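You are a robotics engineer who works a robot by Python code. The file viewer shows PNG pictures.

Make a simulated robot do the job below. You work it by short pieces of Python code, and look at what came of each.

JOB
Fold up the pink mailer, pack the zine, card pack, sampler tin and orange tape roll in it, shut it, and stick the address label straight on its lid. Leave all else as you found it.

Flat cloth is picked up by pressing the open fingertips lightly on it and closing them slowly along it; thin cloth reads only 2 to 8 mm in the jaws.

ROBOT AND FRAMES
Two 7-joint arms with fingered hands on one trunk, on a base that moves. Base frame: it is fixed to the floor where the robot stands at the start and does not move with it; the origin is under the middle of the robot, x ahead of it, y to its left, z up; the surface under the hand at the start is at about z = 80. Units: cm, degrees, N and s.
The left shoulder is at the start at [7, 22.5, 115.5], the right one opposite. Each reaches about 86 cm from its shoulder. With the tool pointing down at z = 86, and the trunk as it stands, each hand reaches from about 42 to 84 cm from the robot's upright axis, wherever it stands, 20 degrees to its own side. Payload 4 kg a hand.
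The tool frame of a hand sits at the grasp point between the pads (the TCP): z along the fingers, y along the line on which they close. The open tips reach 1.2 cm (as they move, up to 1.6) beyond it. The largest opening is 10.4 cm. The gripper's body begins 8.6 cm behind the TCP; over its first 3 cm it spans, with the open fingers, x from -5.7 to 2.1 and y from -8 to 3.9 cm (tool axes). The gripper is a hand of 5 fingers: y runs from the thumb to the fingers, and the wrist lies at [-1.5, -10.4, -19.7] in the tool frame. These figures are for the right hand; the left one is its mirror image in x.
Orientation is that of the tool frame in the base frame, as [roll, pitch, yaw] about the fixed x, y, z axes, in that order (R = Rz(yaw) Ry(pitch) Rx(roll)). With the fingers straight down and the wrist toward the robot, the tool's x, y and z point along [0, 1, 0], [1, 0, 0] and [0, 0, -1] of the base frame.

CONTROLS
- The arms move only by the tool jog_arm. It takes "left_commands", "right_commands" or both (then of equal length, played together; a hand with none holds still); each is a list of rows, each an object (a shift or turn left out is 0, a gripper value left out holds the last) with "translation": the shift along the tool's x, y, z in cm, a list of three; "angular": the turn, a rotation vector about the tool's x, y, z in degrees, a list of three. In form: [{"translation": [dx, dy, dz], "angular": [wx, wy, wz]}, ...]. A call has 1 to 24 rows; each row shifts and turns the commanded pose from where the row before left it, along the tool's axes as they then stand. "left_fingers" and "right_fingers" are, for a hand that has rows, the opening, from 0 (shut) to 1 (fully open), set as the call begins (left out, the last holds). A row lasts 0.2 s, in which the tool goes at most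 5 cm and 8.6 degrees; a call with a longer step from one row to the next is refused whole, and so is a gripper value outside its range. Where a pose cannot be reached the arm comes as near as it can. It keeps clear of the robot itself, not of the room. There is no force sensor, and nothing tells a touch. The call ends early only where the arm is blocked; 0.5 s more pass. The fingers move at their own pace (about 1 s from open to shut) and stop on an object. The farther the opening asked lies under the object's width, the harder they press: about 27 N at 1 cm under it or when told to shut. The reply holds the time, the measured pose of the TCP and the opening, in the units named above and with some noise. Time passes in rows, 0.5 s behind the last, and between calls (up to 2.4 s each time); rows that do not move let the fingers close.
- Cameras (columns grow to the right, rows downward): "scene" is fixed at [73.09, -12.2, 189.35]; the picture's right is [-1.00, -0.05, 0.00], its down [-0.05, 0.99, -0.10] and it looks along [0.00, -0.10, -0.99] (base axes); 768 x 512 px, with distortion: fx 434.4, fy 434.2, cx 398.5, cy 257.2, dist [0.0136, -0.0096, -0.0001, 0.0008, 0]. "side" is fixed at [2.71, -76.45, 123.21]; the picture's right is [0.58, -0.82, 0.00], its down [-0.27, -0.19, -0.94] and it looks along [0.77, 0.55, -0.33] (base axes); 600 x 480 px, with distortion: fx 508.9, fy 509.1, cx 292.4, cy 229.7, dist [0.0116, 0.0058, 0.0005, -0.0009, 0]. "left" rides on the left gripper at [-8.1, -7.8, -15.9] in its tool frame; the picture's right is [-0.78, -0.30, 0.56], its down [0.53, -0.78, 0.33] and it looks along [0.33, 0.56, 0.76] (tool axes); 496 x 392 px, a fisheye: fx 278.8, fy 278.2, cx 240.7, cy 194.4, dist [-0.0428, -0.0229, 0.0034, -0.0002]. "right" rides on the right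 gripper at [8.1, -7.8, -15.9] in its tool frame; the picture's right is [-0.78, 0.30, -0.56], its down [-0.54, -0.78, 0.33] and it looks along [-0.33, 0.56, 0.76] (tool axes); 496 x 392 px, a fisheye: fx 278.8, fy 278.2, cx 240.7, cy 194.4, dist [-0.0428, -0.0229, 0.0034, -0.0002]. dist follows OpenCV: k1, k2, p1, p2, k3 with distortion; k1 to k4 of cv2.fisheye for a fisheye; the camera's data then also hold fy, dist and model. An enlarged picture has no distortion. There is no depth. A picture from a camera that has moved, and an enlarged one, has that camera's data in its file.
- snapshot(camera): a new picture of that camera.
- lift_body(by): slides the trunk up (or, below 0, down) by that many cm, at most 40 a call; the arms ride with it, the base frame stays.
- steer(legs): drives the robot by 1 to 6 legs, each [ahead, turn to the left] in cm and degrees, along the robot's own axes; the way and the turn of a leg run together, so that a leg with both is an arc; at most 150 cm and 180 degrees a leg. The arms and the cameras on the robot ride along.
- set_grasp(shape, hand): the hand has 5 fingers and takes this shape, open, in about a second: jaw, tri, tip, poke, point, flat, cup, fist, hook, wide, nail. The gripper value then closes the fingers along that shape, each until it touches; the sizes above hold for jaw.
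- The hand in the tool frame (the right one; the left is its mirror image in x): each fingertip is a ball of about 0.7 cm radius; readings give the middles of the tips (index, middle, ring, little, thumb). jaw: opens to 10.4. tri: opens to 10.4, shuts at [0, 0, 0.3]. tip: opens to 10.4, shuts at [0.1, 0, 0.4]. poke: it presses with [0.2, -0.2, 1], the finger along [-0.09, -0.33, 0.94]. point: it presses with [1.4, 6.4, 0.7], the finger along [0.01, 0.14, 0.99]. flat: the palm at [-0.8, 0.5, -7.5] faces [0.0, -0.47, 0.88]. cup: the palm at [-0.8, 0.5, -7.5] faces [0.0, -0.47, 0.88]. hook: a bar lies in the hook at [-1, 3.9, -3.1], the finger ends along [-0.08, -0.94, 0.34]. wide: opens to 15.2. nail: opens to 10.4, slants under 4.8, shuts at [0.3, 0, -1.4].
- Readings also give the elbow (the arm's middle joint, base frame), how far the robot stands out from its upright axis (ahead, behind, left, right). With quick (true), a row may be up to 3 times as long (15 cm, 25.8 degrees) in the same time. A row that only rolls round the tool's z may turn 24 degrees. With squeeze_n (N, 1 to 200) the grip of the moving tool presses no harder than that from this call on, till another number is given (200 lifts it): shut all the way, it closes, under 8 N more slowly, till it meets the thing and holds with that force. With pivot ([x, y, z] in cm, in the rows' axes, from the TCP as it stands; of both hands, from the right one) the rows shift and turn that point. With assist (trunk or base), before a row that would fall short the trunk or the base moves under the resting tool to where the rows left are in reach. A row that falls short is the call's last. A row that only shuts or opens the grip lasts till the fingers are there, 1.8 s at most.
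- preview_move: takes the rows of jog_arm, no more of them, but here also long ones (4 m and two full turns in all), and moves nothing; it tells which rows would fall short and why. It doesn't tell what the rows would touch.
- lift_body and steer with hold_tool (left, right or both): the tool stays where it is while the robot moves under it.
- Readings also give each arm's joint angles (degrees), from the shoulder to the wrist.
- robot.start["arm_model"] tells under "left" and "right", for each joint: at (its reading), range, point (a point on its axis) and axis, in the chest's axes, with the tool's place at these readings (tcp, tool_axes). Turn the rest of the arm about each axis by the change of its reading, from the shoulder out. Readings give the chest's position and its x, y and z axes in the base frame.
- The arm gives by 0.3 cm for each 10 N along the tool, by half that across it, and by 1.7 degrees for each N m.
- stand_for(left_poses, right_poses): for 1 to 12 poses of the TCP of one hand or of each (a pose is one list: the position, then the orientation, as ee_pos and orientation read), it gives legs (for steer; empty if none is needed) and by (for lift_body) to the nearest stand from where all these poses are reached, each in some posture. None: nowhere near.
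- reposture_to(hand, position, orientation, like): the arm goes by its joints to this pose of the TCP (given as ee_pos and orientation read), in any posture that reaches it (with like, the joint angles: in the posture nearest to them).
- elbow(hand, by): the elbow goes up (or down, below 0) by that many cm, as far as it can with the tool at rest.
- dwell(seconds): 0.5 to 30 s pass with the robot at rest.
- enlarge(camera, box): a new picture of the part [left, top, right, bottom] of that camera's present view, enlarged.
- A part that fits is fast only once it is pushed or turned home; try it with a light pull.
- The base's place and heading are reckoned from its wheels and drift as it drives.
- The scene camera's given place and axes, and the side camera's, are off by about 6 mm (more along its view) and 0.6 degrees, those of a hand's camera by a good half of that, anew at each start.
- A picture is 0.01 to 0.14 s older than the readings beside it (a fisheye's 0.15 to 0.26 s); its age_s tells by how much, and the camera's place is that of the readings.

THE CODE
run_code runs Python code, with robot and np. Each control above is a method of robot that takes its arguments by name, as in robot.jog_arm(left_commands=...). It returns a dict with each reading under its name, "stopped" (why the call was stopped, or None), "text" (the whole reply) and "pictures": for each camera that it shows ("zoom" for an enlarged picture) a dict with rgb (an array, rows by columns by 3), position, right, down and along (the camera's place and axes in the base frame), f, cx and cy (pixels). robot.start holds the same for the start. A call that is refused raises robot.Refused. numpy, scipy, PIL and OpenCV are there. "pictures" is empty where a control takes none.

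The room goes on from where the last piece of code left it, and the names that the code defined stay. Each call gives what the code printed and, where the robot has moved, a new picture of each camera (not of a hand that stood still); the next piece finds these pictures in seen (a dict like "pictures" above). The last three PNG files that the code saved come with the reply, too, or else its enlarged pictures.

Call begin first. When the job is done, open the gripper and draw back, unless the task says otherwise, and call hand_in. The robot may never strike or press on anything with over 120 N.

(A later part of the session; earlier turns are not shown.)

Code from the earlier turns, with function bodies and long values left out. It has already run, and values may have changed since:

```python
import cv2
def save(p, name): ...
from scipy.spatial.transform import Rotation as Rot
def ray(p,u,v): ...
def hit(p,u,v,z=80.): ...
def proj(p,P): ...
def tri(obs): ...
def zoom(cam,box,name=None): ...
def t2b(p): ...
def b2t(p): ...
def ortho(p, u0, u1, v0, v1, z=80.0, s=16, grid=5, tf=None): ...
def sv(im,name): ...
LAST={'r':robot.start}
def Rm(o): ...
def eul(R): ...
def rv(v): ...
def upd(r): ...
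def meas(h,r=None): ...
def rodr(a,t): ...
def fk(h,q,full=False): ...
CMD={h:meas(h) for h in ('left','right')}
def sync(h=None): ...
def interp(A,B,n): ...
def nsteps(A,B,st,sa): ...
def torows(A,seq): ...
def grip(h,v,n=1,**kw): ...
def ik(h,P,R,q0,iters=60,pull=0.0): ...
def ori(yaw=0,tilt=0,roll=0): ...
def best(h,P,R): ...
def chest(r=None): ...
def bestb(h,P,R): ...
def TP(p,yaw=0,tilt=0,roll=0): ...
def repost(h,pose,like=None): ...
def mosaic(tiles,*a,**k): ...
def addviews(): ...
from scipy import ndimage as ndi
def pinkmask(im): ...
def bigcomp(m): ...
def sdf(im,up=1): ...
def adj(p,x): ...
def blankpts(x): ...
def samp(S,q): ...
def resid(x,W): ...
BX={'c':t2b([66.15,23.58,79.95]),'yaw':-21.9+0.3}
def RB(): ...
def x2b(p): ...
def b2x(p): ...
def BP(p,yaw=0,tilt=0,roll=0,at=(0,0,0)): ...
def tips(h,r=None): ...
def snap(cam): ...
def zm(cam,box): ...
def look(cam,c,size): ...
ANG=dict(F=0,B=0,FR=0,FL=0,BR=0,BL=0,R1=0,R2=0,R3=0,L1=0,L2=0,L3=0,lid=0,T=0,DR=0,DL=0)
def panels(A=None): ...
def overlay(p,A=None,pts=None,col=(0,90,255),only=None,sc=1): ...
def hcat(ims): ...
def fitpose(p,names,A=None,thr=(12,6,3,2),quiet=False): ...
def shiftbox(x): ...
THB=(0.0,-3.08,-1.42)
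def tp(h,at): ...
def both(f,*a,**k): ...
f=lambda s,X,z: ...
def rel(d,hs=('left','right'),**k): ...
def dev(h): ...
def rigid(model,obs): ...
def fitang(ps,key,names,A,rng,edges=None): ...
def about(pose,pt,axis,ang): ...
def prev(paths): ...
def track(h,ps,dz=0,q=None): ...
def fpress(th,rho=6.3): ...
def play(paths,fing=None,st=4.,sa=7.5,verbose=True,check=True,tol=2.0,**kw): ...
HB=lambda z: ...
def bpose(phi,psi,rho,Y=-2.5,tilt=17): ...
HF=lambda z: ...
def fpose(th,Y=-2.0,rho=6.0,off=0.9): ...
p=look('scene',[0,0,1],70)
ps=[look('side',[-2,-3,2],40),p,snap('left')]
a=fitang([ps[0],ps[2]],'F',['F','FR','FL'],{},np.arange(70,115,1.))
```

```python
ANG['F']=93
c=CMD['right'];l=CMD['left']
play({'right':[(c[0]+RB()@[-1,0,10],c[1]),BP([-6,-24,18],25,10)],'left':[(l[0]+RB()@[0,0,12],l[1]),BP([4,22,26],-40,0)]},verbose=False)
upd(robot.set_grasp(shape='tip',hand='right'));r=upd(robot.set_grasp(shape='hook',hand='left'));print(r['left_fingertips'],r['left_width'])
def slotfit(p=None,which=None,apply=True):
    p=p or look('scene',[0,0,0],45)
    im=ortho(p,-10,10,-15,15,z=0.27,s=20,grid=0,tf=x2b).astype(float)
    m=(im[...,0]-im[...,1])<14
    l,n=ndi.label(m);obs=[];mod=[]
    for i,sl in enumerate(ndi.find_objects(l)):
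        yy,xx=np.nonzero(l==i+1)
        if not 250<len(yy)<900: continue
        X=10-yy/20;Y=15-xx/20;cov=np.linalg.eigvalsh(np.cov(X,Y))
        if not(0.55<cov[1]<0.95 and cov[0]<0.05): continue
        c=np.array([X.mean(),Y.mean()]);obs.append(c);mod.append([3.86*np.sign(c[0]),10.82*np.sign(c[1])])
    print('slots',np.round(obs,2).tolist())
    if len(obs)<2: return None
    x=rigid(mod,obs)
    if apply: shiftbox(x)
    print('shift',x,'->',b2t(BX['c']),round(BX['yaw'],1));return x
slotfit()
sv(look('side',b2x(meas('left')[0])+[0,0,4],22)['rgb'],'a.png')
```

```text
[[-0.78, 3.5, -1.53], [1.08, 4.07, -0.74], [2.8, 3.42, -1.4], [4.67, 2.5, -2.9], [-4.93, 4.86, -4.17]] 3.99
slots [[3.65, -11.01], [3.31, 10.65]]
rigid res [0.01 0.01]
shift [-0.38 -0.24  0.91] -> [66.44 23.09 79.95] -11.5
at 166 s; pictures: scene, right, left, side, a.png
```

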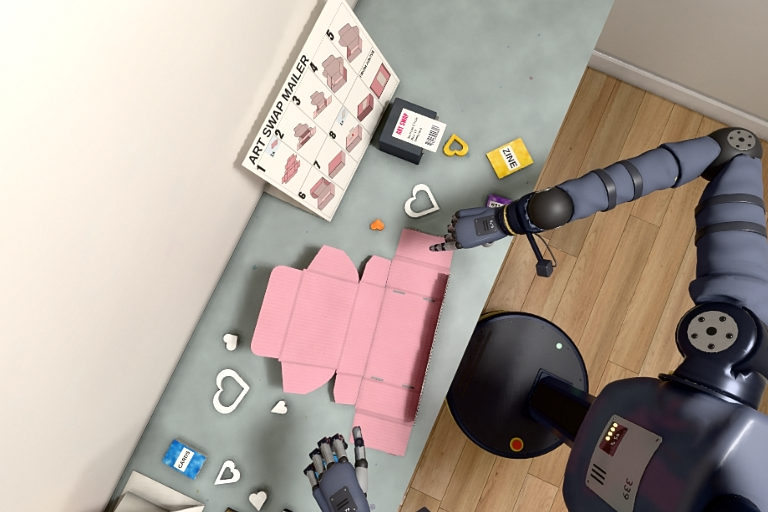

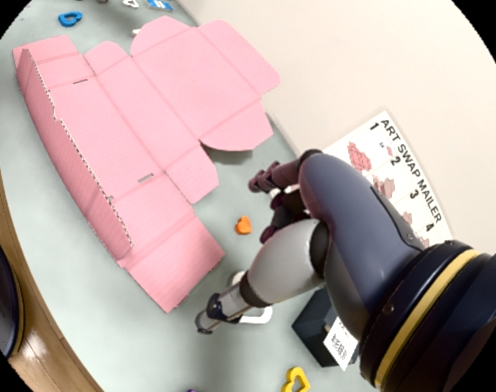

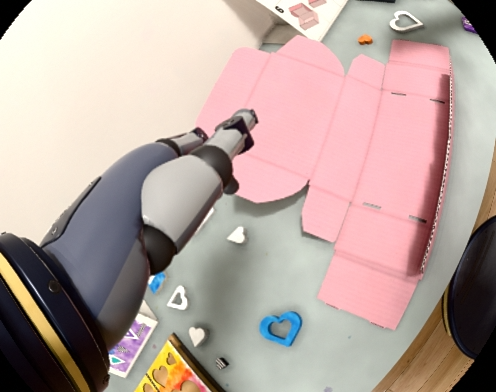

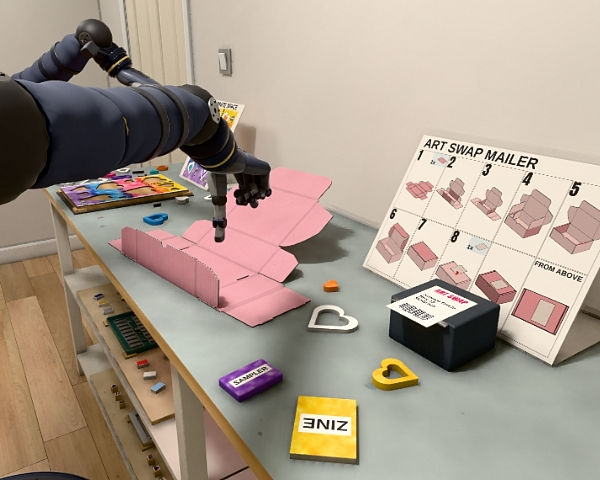

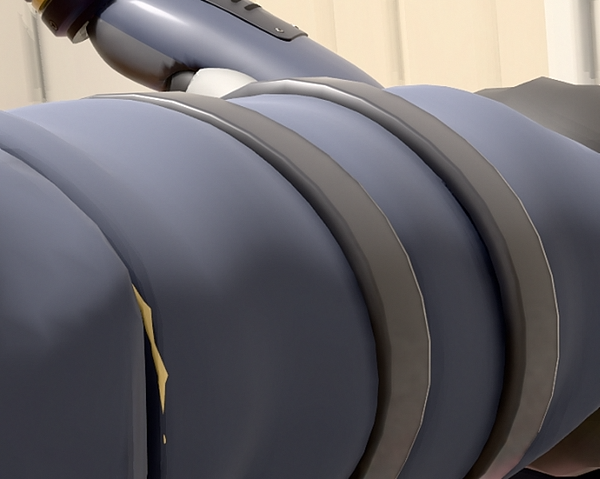

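```python
upd(robot.set_grasp(shape='jaw',hand='left'))
ps=[snap('right'),snap('left'),look('scene',[15,0,6],70)]
ANG['B']=fitang(ps,'B',['B','BR','BL','lid','T','DR','DL'],{},np.arange(20,45,1.));print(ANG['B'])
HR=lambda z:BP([-0.8,-23.3,z],20,0,10,at=(0,0,0.25))
print('cam',b2x(HR(1)[0]+HR(1)[1]@[8.1,-7.8,-15.9]))
FJ=(1.1,5.9,0.4)
def lidedge(b,lam,tau):
    a=np.radians([b,b+lam,b+lam+tau]);L=np.array([7.6,14.2,6.85]);return np.array([7.3+L@np.cos(a),0.15+L@np.sin(a)]),a[2]
def lpose(b,lam,tau,Y=-1,dz=0,dx=0):
    e,be=lidedge(b,lam,tau)
    t=e+([0.9,-2.2] if be<np.pi/2 else -2.2*np.array([np.cos(be),np.sin(be)])+0.9*np.array([np.sin(be),-np.cos(be)]))
    return BP([t[0]+dx,Y,t[1]+dz],-10,np.interp(b,[60,133],[0,-25]),at=FJ)
path=[BP([20,8,26],-15,0,at=FJ),lpose(33,0,0,dz=7,dx=1),lpose(33,0,0,dx=1)]+[lpose(b,12,4) for b in (40,60,80,100,120,133)]
prev({'left':path})
play({'right':[HR(8),HR(1.3)]},fing={'right':1.0},verbose=False);play({'right':[HR(0.3)]})
play({'left':path[:3]},fing={'left':1.0})
sv(hcat([overlay(q,only=['B','lid','T'],pts=tips('left')[:3]) for q in (look('side',[22,0,10],40),snap('left'))]),'a.png')
```

```text
33.0
cam [ -9.9  -21.11  18.31]
every row is in reach
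left fingertips at the last pose, as now bent (base frame): [[56.7, -3.2, 97.2], [57.3, -1.7, 97.0], [58.0, -0.2, 97.4], [59.3, 1.0, 99.2], [47.0, 1.2, 102.2]]
right dev [-0.3  -0.42  0.51] rot [-0.4 -0.1 -0.4] w 10.0 q [31, 52, -54, 93, 67, -41, -1]
left dev [-0.11 -0.07 -0.01] rot [-0.1  0.  -0.1] w 9.32 q [64, 1, -52, 46, 23, -65, 39]
at 174 s; pictures: scene, right, left, side, a.png
```

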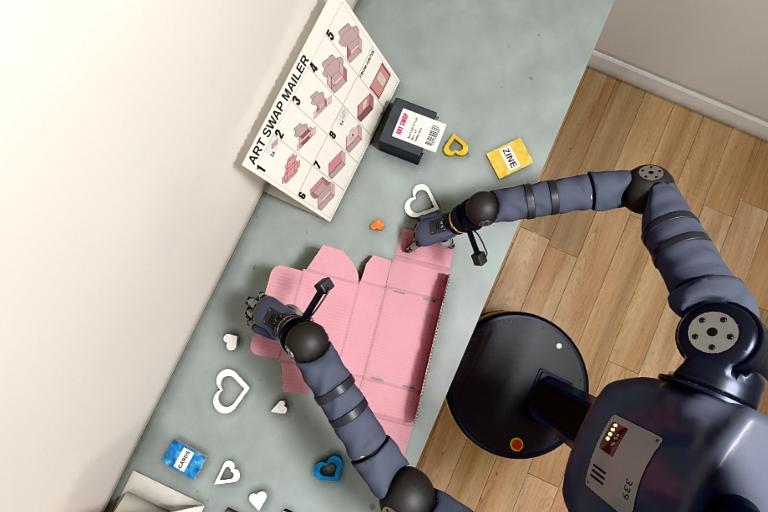

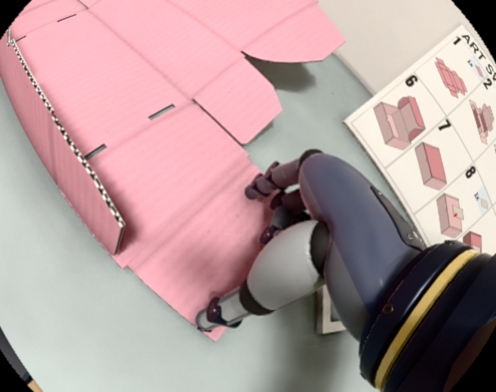

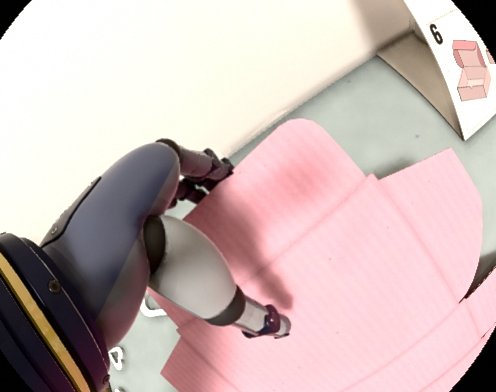

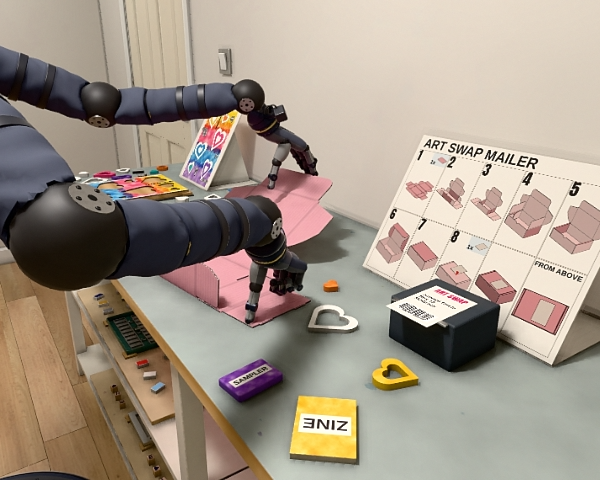

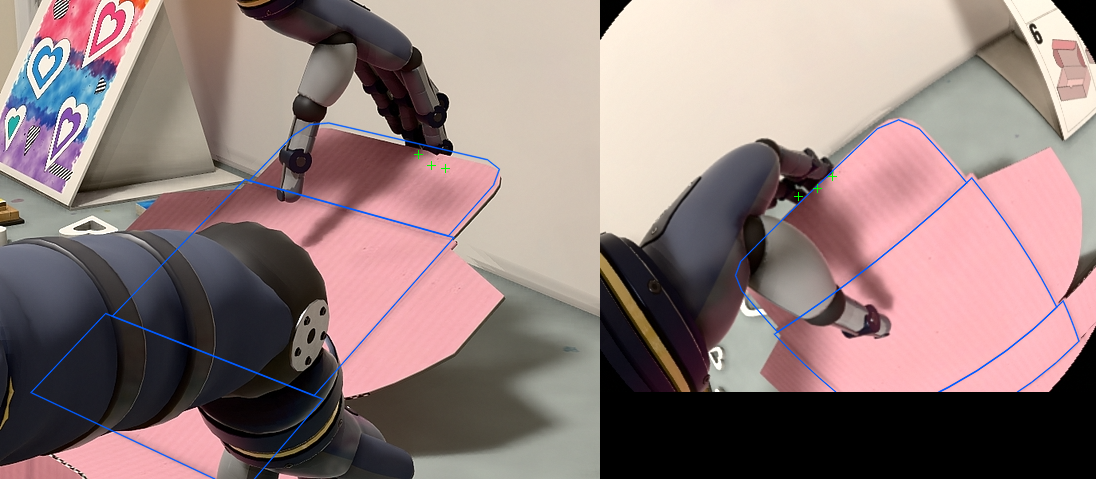

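```python
def lpose(b,lam,tau,Y=-1,dz=0,dx=0):
    e,be=lidedge(b,lam,tau)
    t=e+([0.9,-2.2] if be<np.pi/2 else -2.2*np.array([np.cos(be),np.sin(be)])+0.9*np.array([np.sin(be),-np.cos(be)]))
    return BP([t[0]+dx,Y,t[1]+dz],np.interp(b,[33,50],[-10,-3]),np.interp(b,[33,45,70,133],[0,-12,-12,-25]),at=FJ)
play({'left':[lpose(33,0,0),lpose(37,3,1),lpose(42,6,2)]},st=1.2);print(dev('right'))
sv(hcat([overlay(q,dict(B=42,lid=6,T=2),only=['B','lid','T'],pts=tips('left')[:3]) for q in (look('side',[22,0,12],40),snap('left'))]),'a.png')
```

```text
left dev [ 0.13 -0.06  0.1 ] rot [-0.  -0.3 -0.3] w 9.32 q [67, 2, -48, 56, 27, -86, 42]
[-0.16 -0.43  0.85]
at 180 s; pictures: scene, right, left, side, a.png
```

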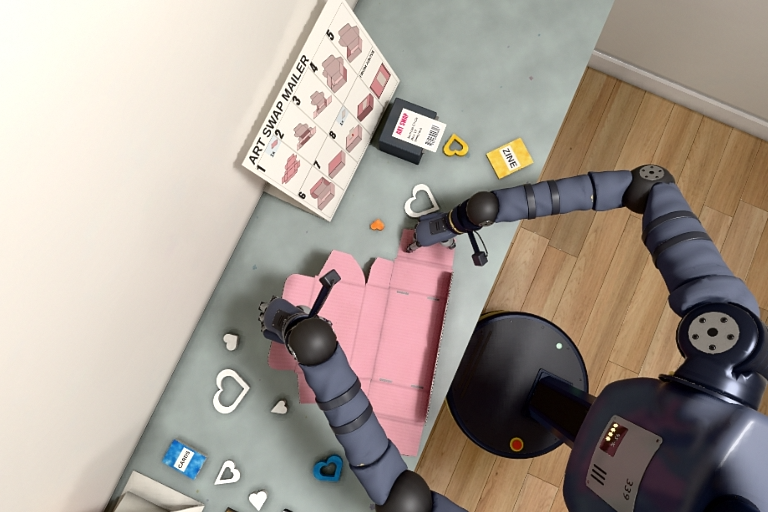

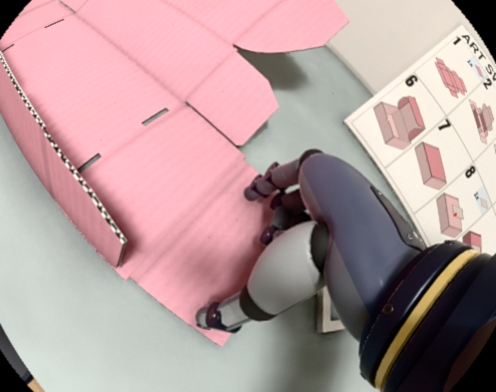

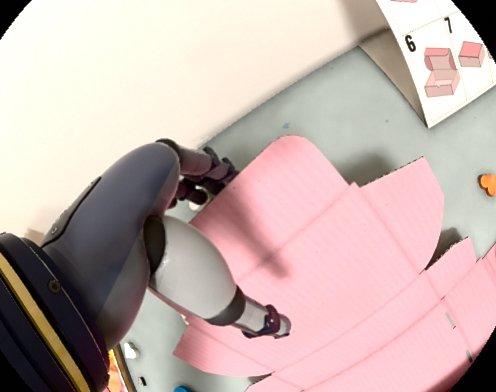

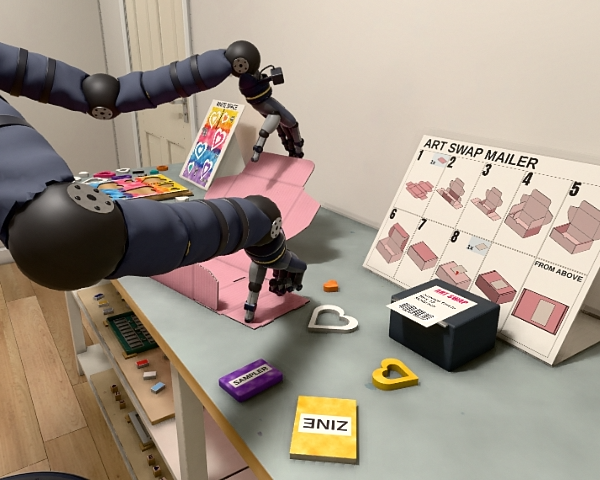

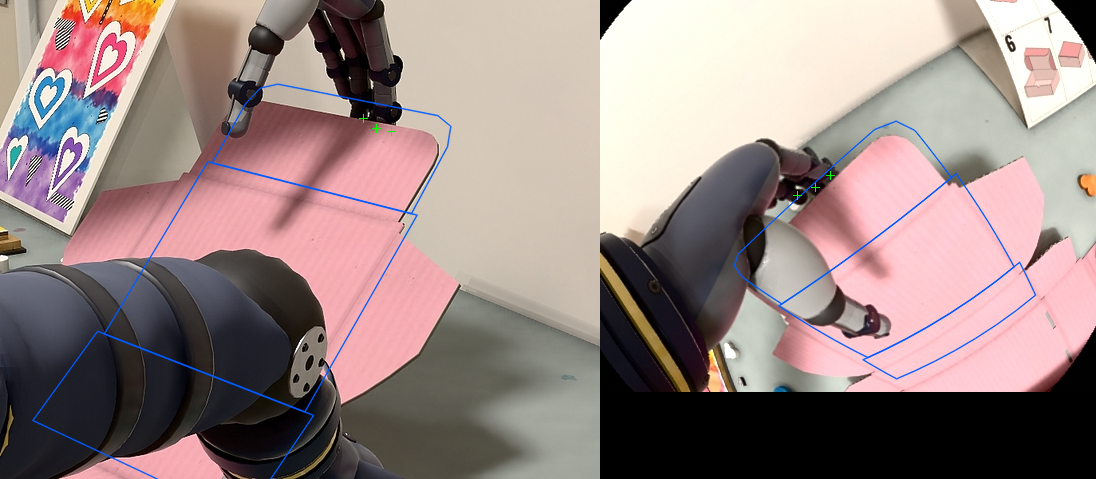

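```python
rel([0.3,0,-2.2],hs=('left',),st=0.8)
slotfit()
print(tips('right')[[0,4]],LAST['r']['right_fingertips'],dev('right'))
ps=[look('side',[18,0,10],48),snap('left'),snap('right')]
def fitmulti(ps,keys,names,x0,A={}):
    from scipy.optimize import minimize
    x=np.array(x0,float)
    for sig in (5,2.5,1.2):
        G=[]
        for p in ps:
            g=cv2.GaussianBlur(p['rgb'].astype(np.float32),(0,0),1.0)
            e=np.sqrt((cv2.Sobel(g,cv2.CV_32F,1,0)**2+cv2.Sobel(g,cv2.CV_32F,0,1)**2).sum(2))
            near=ndi.binary_dilation(pinkmask(p['rgb']),iterations=3)
            G.append(cv2.GaussianBlur((np.minimum(e,120)*near).astype(np.float32),(0,0),sig))
        def f(x):
            pn=panels({**A,**dict(zip(keys,x))});Q=np.concatenate([np.linspace(pn[n][i],pn[n][(i+1)%len(pn[n])],max(2,int(np.linalg.norm(pn[n][i]-pn[n][(i+1)%len(pn[n])])*2))) for n in names for i in range(len(pn[n]))])
            s=0
            for p,g in zip(ps,G):
                q=proj(p,x2b(Q));s+=ndi.map_coordinates(g,[q[:,1],q[:,0]],order=1).mean()
            return -s
        x=minimize(f,x,method='Nelder-Mead',options=dict(initial_simplex=np.vstack([x,x+np.eye(len(x))*sig]),xatol=0.2,fatol=0.01)).x
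    return {k:round(float(v),1) for k,v in zip(keys,x)}
A=fitmulti(ps,['B','lid','T'],['B','BR','BL','lid','T','DR','DL'],[42,4,1]);print(A)
sv(hcat([overlay(q,A,only=['B','BR','lid','T','base','R3'],pts=tips('left')[:3]) for q in ps]),'a.png')
```

```text
left dev [0.41 0.3  0.35] rot [-0.1 -0.8  0.3] w 9.57 q [66, 2, -49, 54, 26, -83, 42]
slots [[2.46, -10.98], [0.6, 10.61], [-6.96, 9.95]]
rigid res [0.01 0.07 0.07]
shift [-2.28 -0.51  4.76] -> [64.29 22.18 79.95] -6.7
[[  4.32 -21.78   0.9 ]
 [ -5.92 -24.57   1.01]] [[0.14, 4.98, 0.43], [-0.91, -0.39, -4.69], [-2.45, -0.69, -5.6], [-3.74, -0.87, -6.23], [0.12, -5.63, 0.16]] [-0.04 -0.38  0.68]
{'B': 38.9, 'lid': 0.8, 'T': 0.4}
at 184 s; pictures: scene, left, side, a.png
```

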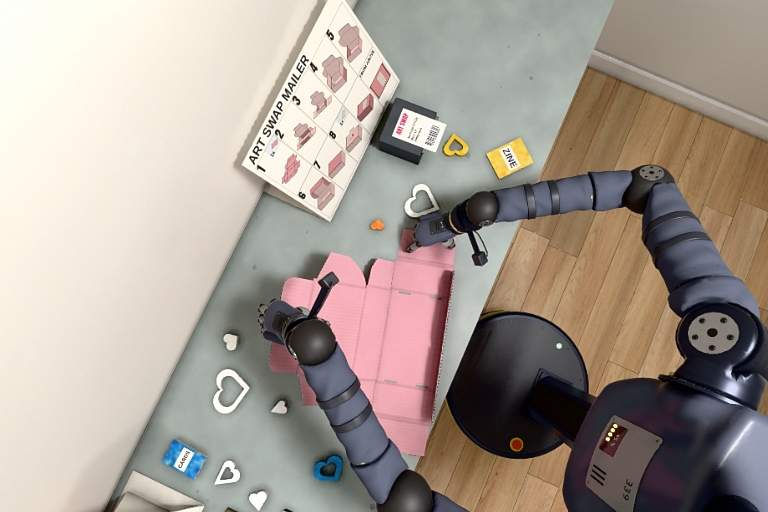

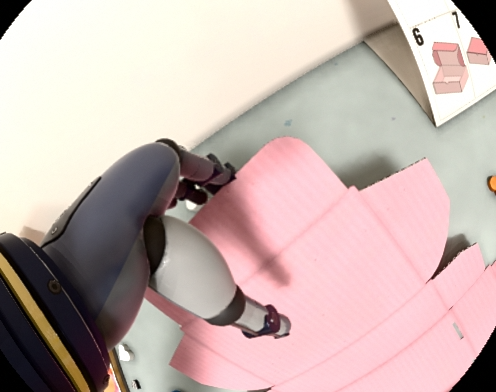

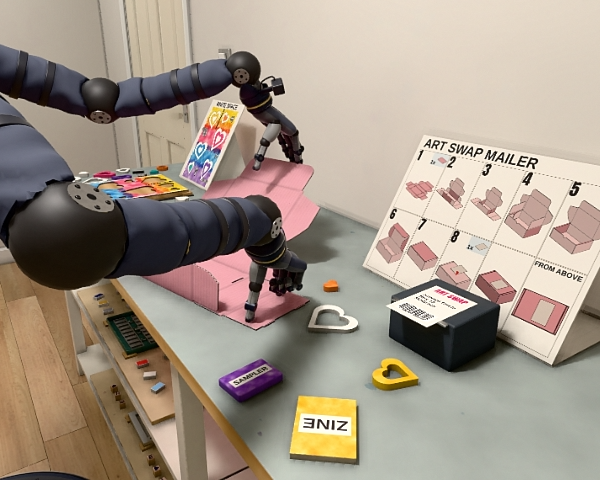

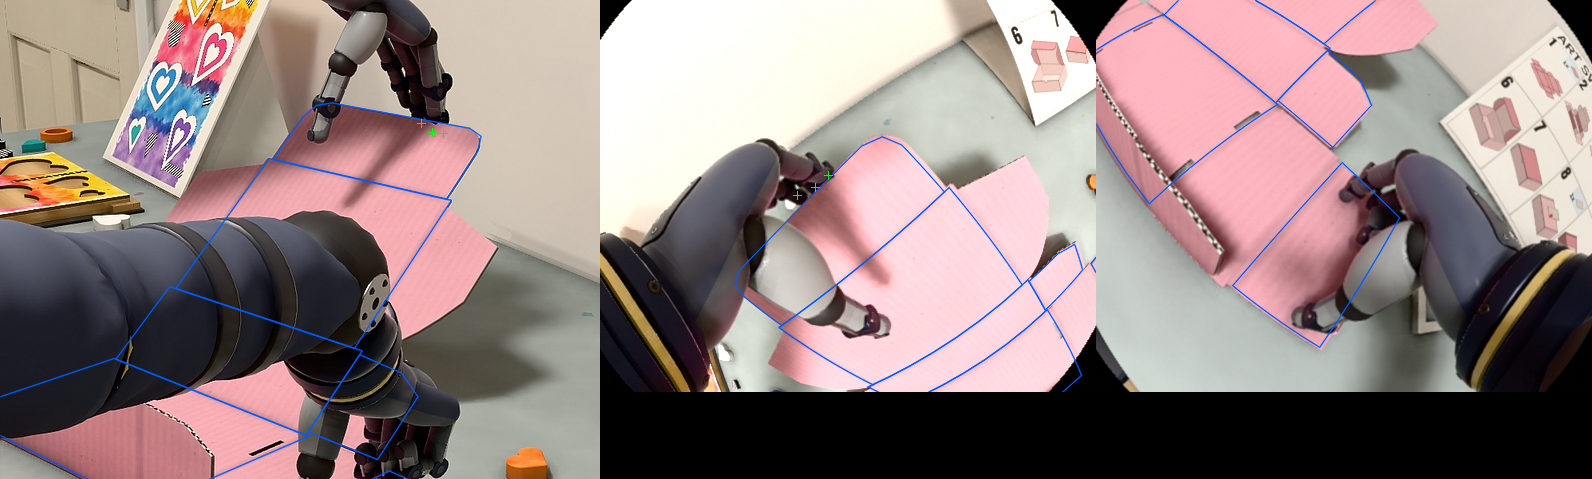

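```python
print(tips('left')[:3],lidedge(38.9,.8,.4),b2x(CMD['left'][0]+CMD['left'][1]@np.array(FJ)))
play({'right':[(CMD['right'][0]+[0,0,-0.3],CMD['right'][1])]})
rel([0.45,0.3,0.35],hs=('left',),st=0.8)
P0=CMD['left'];e0=lidedge(38.9,.8,.4)[0]
def lp2(b):
    e=lidedge(b,.8,.4)[0];return (P0[0]+RB()@np.array([e[0]-e0[0],0,e[1]-e0[1]]),P0[1])
for seg in ((42,46,50),(54,58,62)):
    play({'left':[lp2(b) for b in seg]},st=1.2);print(dev('right'))
slotfit()
ps=[look('side',[18,0,14],48),snap('left'),snap('right')]
A=fitmulti(ps,['B','lid','T'],['B','BR','BL','lid','T','DR','DL'],[58,4,1]);print(A,lidedge(A['B'],A['lid'],A['T']),tips('left')[:3])
sv(hcat([overlay(q,A,only=['B','BR','lid','T','base','R3'],pts=tips('left')[:3]) for q in ps]),'a.png')
```

```text
[[30.34 -4.2  17.26]
 [30.58 -2.72 17.1 ]
 [31.04 -1.12 17.51]] (array([29.38, 18.41]), np.float64(0.699877030049726)) [30.19 -3.01 16.64]
right dev [-0.02 -0.36  0.97] rot [-0.5 -0.8 -0.2] w 8.66 q [31, 52, -53, 93, 68, -40, -2]
left dev [0.05 0.24 0.19] rot [-0.1 -0.6  0.1] w 9.49 q [66, 2, -48, 54, 26, -83, 42]
left dev [-0.02  0.2   0.31] rot [ 0.  -0.4 -0.1] w 9.58 q [65, 4, -49, 68, 28, -93, 46]
[-0.02 -0.34  1.09]
left dev [-0.01  0.09  0.13] rot [ 0.  -0.4  0. ] w 9.58 q [68, 8, -55, 80, 35, -101, 56]
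[ 0.01 -0.29  1.09]
slots [[3.83, -10.83], [-3.91, 10.79]]
rigid res [0. 0.]
shift [-0.04 -0.02  0.08] -> [64.26 22.15 79.95] -6.7
{'B': 59.3, 'lid': 4.3, 'T': 0.2} (array([20.52, 25.55]), np.float64(1.1135200627723822)) [[21.66 -4.34 24.5 ]
 [21.68 -2.64 24.39]
 [22.16 -1.04 24.81]]
at 193 s; pictures: scene, left, side, a.png
```

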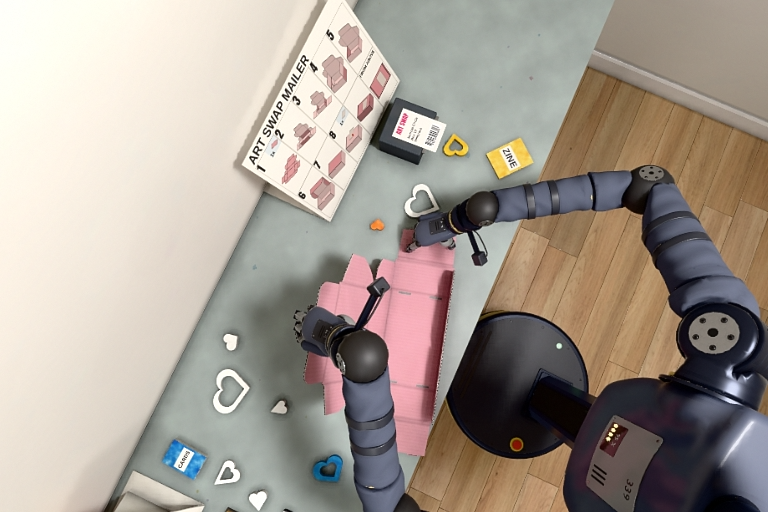

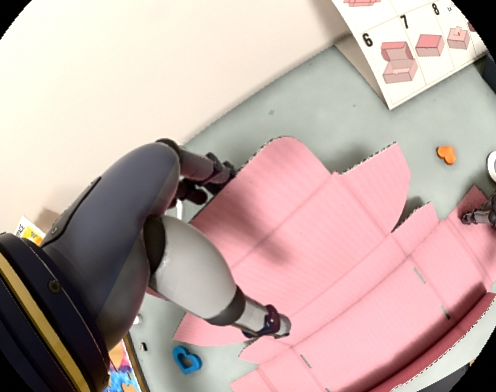

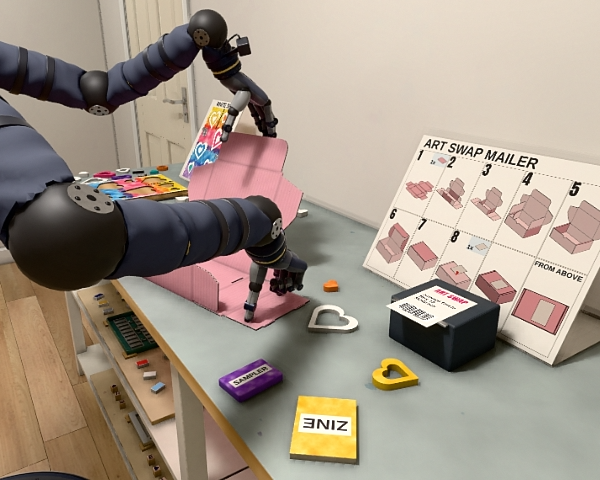

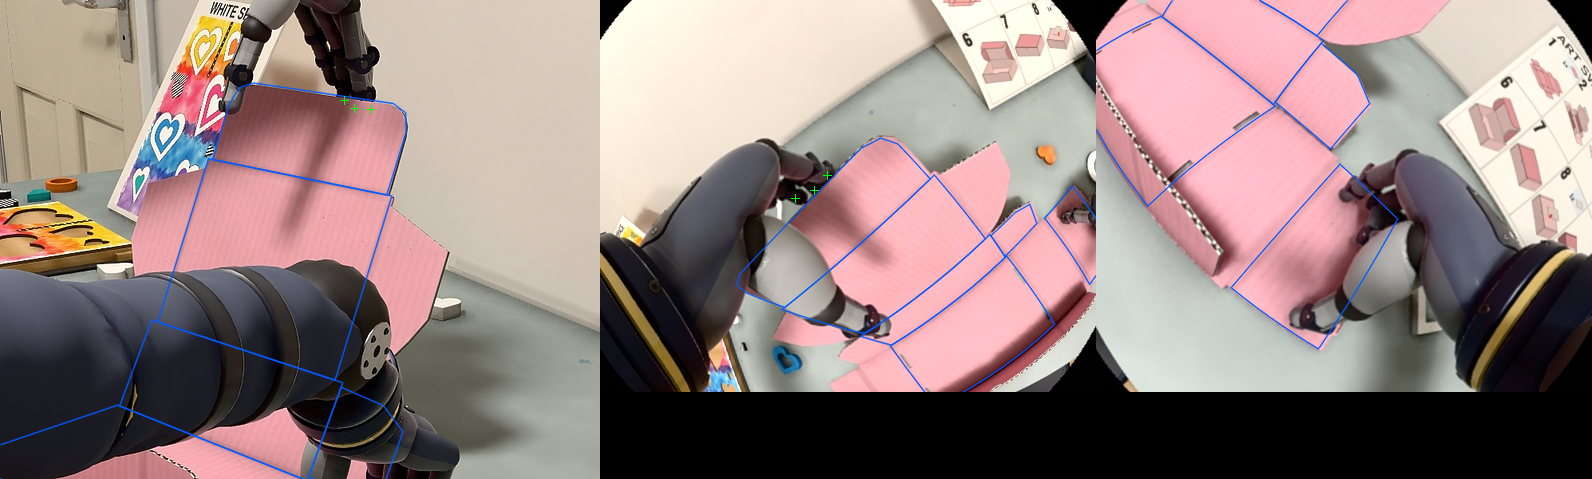

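```python
def lp3(a,R=None):
    R=R or np.interp(a,[59.3,70,80,90],[28.15,27.7,26.8,26.0]);t=np.radians(a)
    return BP([7.3+R*np.cos(t),-2.7,0.15+R*np.sin(t)],-8,np.interp(a,[59.3,90,115,140],[-9,8,8,0]),at=FJ)
print(b2x(CMD['left'][0]+CMD['left'][1]@np.array(FJ)),np.degrees(Rot.from_matrix(lp3(59.3)[1]@CMD['left'][1].T).as_rotvec())@RB())
prev({'left':[lp3(a) for a in (65,80,95,110,125,140)]})
play({'left':[lp3(a) for a in range(63,112,4)]},st=2);print(dev('right'))
slotfit()
ps=[look('side',[8,0,14],48),snap('left'),snap('right')]
A=fitmulti(ps,['B','lid','T'],['B','BR','BL','lid','T','DR','DL'],[108,6,1]);print(A,lidedge(A['B'],A['lid'],A['T']),tips('left')[:3])
sv(hcat([overlay(q,A,only=['B','BR','lid','T','base','R3'],pts=tips('left')[:3]) for q in ps]),'a.png')
```

```text
[21.74 -2.72 24.18] [-0.    0.    3.14]
every row is in reach
left fingertips at the last pose, as now bent (base frame): [[54.7, -6.2, 97.0], [55.0, -4.5, 96.8], [55.4, -3.0, 97.2], [55.8, -1.3, 99.2], [43.3, -2.6, 97.1]]
left dev [-0.04  0.08 -0.15] rot [-0.2 -0.3  0.1] w 9.58 q [94, 0, -99, 122, 54, -110, 127]
[-0.03 -0.3   1.08]
slots []
{'B': 105.7, 'lid': 10.6, 'T': 3.3} (array([-4.43, 26.15]), np.float64(2.087413785385218)) [[-2.1  -4.31 24.52]
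 [-2.13 -2.62 24.32]
 [-1.87 -0.98 24.76]]
at 199 s; pictures: scene, left, side, a.png
```

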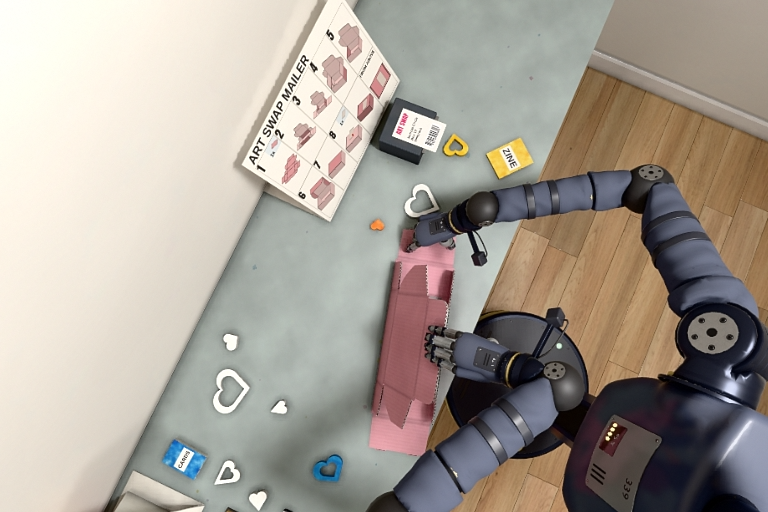

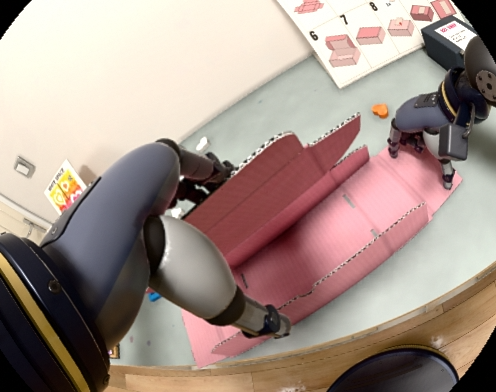

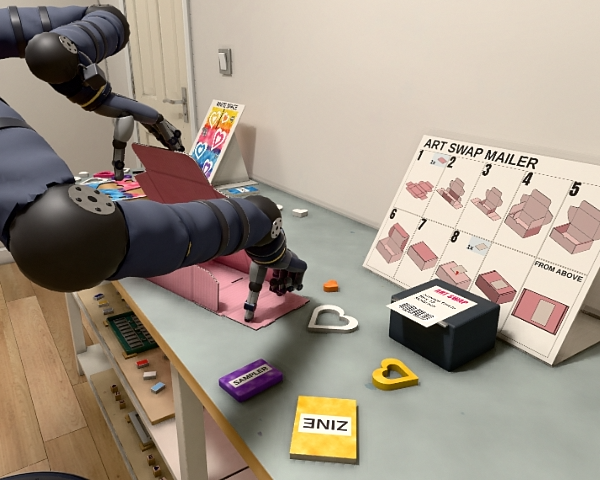

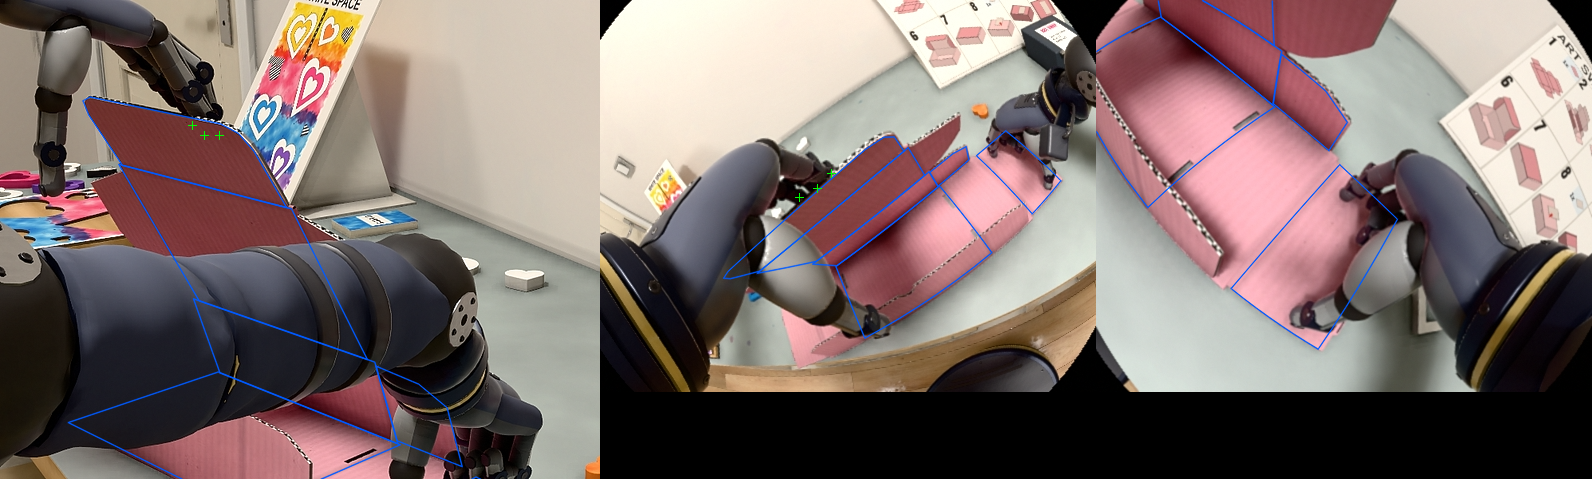

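```python
play({'left':[lp3(a) for a in range(115,136,4)]},st=2);print(dev('right'))
ps=[look('side',[0,0,10],48),snap('left'),snap('right')]
A=fitmulti(ps,['B','lid','T'],['B','BR','BL','lid','T','DR','DL'],[128,12,4]);print(A,lidedge(A['B'],A['lid'],A['T']),tips('left')[:3])
sv(hcat([overlay(q,A,only=['B','BR','lid','T','base','R3'],pts=tips('left')[:3]) for q in ps]),'a.png')
```

```text
left dev [-0.08  0.04 -0.08] rot [-0.2 -0.7  0.2] w 9.67 q [84, -10, -102, 123, 54, -115, 138]
[-0.04 -0.39  0.94]
{'B': 129.1, 'lid': 10.5, 'T': 5.9} (array([-13.95,  19.13]), np.float64(2.5394540616517496)) [[-11.18  -4.34  18.72]
 [-11.05  -2.6   18.56]
 [-10.93  -1.02  18.98]]
at 204 s; pictures: scene, left, side, a.png
```

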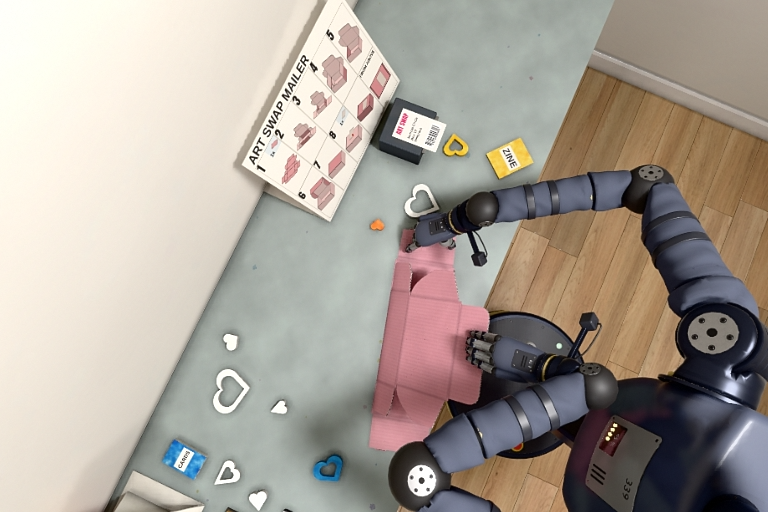

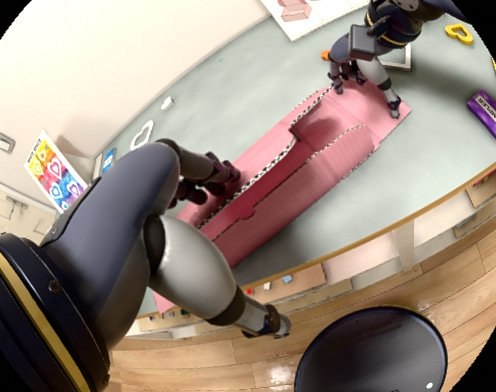

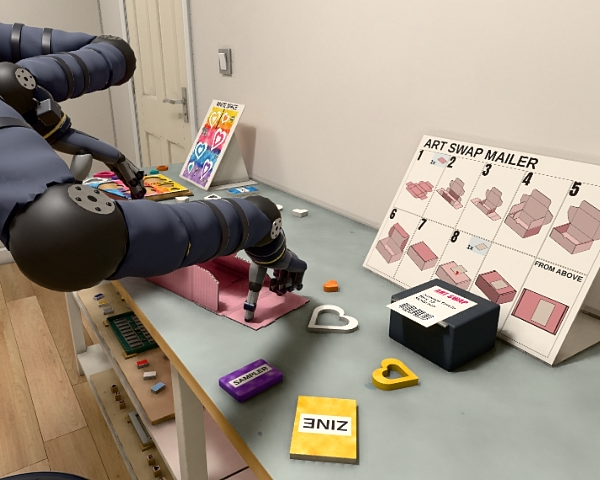

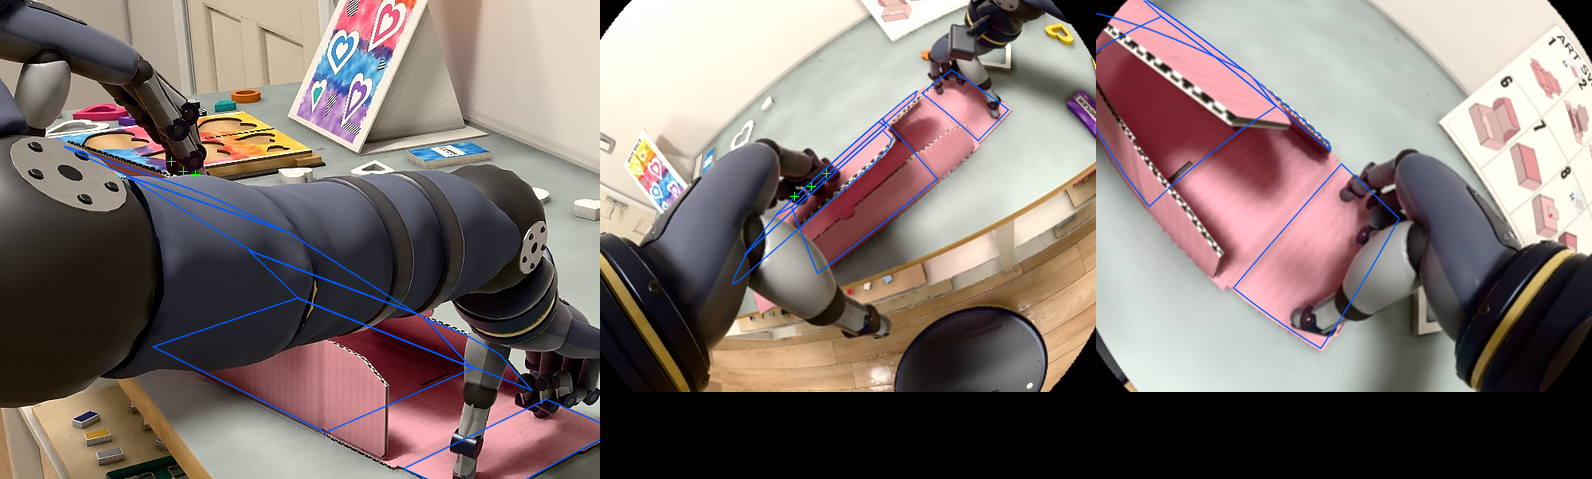

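```python
play({'left':[lp3(a,26) for a in range(130,79,-5)]},st=2.5);print(dev('right'))
slotfit()
ps=[look('side',[7,0,14],48),snap('left'),snap('right')]
A=fitmulti(ps,['B','lid','T'],['B','BR','BL','lid','T','DR','DL'],[88,2,0]);print(A,lidedge(A['B'],A['lid'],A['T']),tips('left')[:3])
sv(hcat([overlay(q,A,only=['B','BR','lid','T','base','R3','DR','F','FR'],pts=tips('left')[:3]) for q in ps]),'a.png')
```

```text
left dev [-0.01  0.02  0.17] rot [-0.3 -0.2 -0. ] w 9.38 q [99, 14, -100, 106, 58, -88, 104]
[-0.03 -0.37  0.95]
slots []
{'B': 102.9, 'lid': 3.8, 'T': -2.9} (array([-0.11, 27.81]), np.float64(1.811651763570114)) [[11.45 -4.43 26.14]
 [11.79 -2.72 25.97]
 [12.05 -1.06 26.39]]
at 210 s; pictures: scene, left, side, a.png
```

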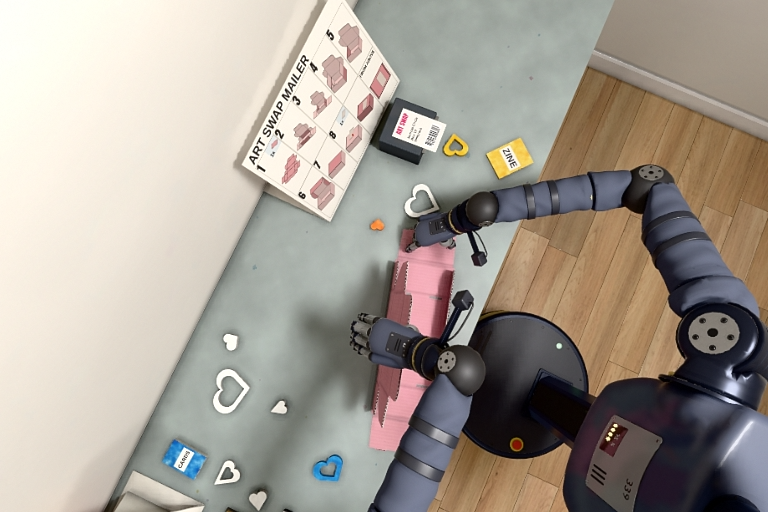

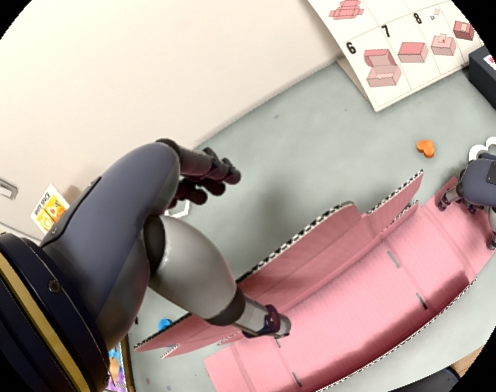

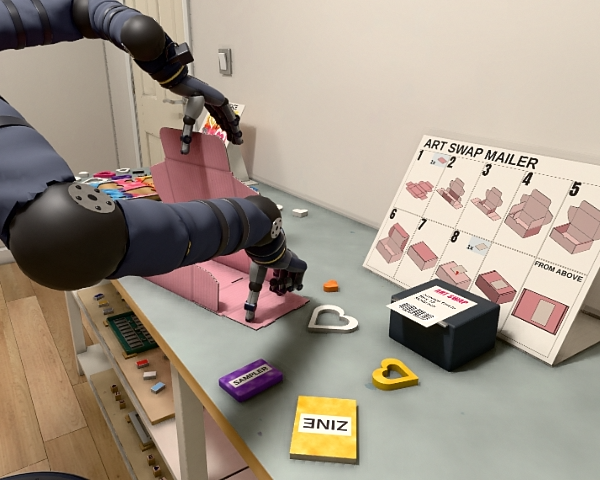

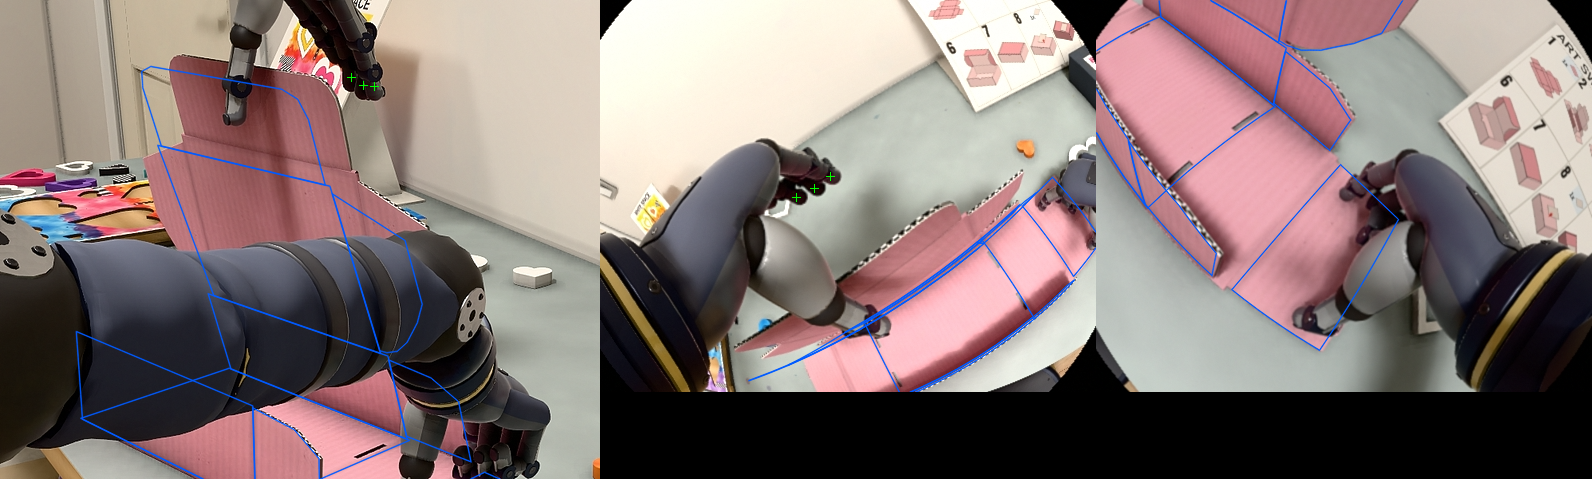

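```python
def pinkmask2(im):
    f=im.astype(float);R,G,B=f[...,0],f[...,1],f[...,2]
    return (R>1.14*G+4)&(B>0.93*G-2)&(B<R*0.93)&(R>55)
def silfit(ps,keys,x0,A={},rngs=None,pose=False):
    from scipy.optimize import minimize
    data=[]
    for p in ps:
        im=p['rgb'];pk=ndi.binary_opening(pinkmask2(im),iterations=1)
        l,n=ndi.label(pk);s=ndi.sum(pk,l,range(1,n+1));pk=np.isin(l,1+np.nonzero(s>0.05*s.max())[0])
        bg=(~pinkmask2(im))&(im.min(2)>105)
        data.append(pk.astype(np.float32)-bg.astype(np.float32))
    def f(x):
        pn=panels({**A,**dict(zip(keys,x))});s=0
        Rz=rv([0,0,x[-1]]) if pose else np.eye(3);t=np.array([x[-3],x[-2],0])*0.2 if pose else 0
        for p,w in zip(ps,data):
            m=np.zeros(w.shape,np.uint8)
            for n,P in pn.items():
                if n.startswith('slot'): continue
                k=6 if p.get('model')=='fisheye' else 1
                Q=np.concatenate([np.linspace(P[i],P[(i+1)%len(P)],k,endpoint=False) for i in range(len(P))])
                q=np.clip(proj(p,x2b(Q@Rz.T+t)),-2000,3000)
                cv2.fillPoly(m,[np.round(q*16).astype(np.int32)],255,cv2.LINE_AA,4)
            s-=(m*w).sum()/255
        return s
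    x=np.array(list(x0)+([0,0,0] if pose else []),float)
    for sig in (5,2,1):
        x=minimize(f,x,method='Nelder-Mead',options=dict(initial_simplex=np.vstack([x,x+np.eye(len(x))*sig]),xatol=0.2,fatol=2,maxfev=120*len(x))).x
    out={k:round(float(v),1) for k,v in zip(keys,x)}
    if pose: out['pose']=np.array([x[-3]*.2,x[-2]*.2,x[-1]])
    return out
ps=[look('side',[7,0,14],48),snap('left'),snap('right'),look('scene',[0,0,5],75)]
A=silfit(ps,['B','lid','T','F'],[97,2,0,93]);print(A,lidedge(A['B'],A['lid'],A['T']),tips('left')[4])
sv(hcat([overlay(q,A,only=['B','BR','lid','T','base','R3','DR','F','FR','L3']) for q in ps[:3]]),'a.png')
```

```text
{'B': 97.8, 'lid': 2.1, 'T': 0.5, 'F': 95.3} (array([ 2.59, 28.41]), np.float64(1.7523105690023066)) [-0.04 -2.03 25.7 ]
at 212 s; pictures: a.png
```

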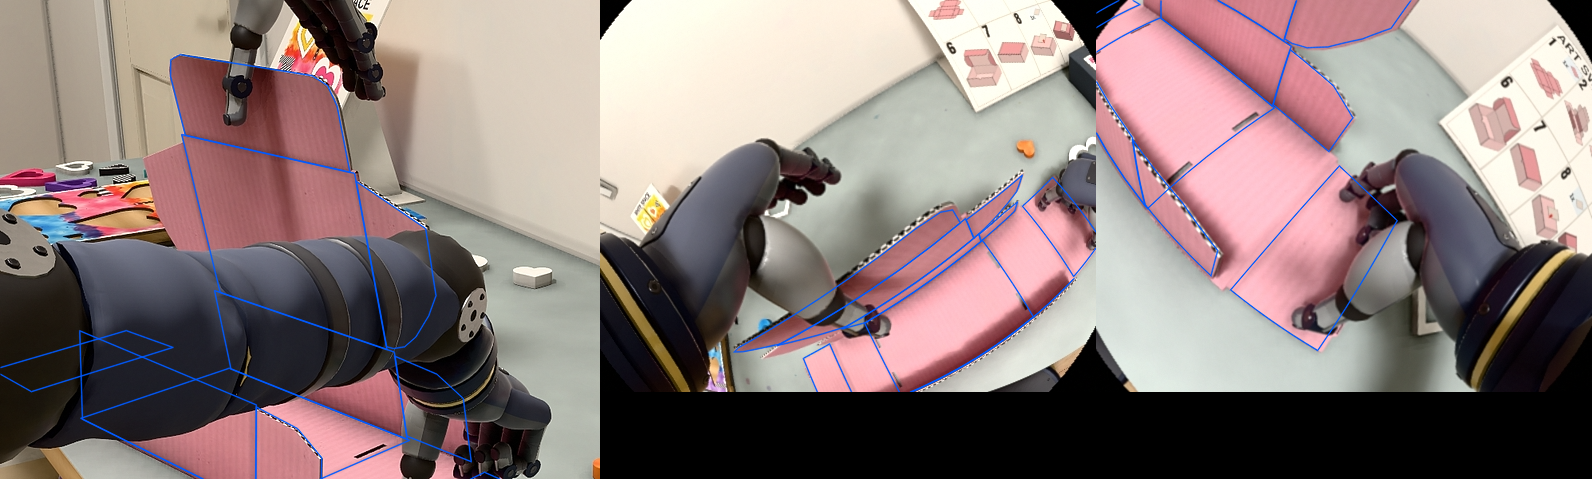

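```python
ANG.update(B=97.8,lid=2.1,F=95)
rel([8.3,0,0.3],hs=('left',),st=2)
ps=[look('side',[7,0,14],48),snap('right')]
print('held',silfit(ps,['B','lid'],[86,0]))
rel([-5.5,0,0],hs=('left',),st=2)
ps=[look('side',[7,0,14],48),snap('left'),snap('right')]
A=silfit(ps,['B','lid','F'],[92,2,94]);print(A,lidedge(A['B'],A['lid'],0),tips('left')[4])
sv(hcat([overlay(q,A,only=['B','BR','lid','T','base','R3','DR','F','FR','L3']) for q in ps[:3]]),'a.png')
```

```text
left dev [-0.06  0.05  0.26] rot [-0.3 -0.2 -0. ] w 9.38 q [98, 16, -100, 93, 58, -80, 91]
held {'B': 84.3, 'lid': 1.6}
left dev [-0.04 -0.09  0.2 ] rot [ 0.  -0.4  0.1] w 9.38 q [100, 15, -100, 102, 58, -86, 99]
{'B': 87.2, 'lid': -2.7, 'F': 101.5} (array([ 9.69, 28.69]), np.float64(1.4748032179352084)) [ 2.72 -2.15 26.01]
at 220 s; pictures: scene, left, side, a.png
```

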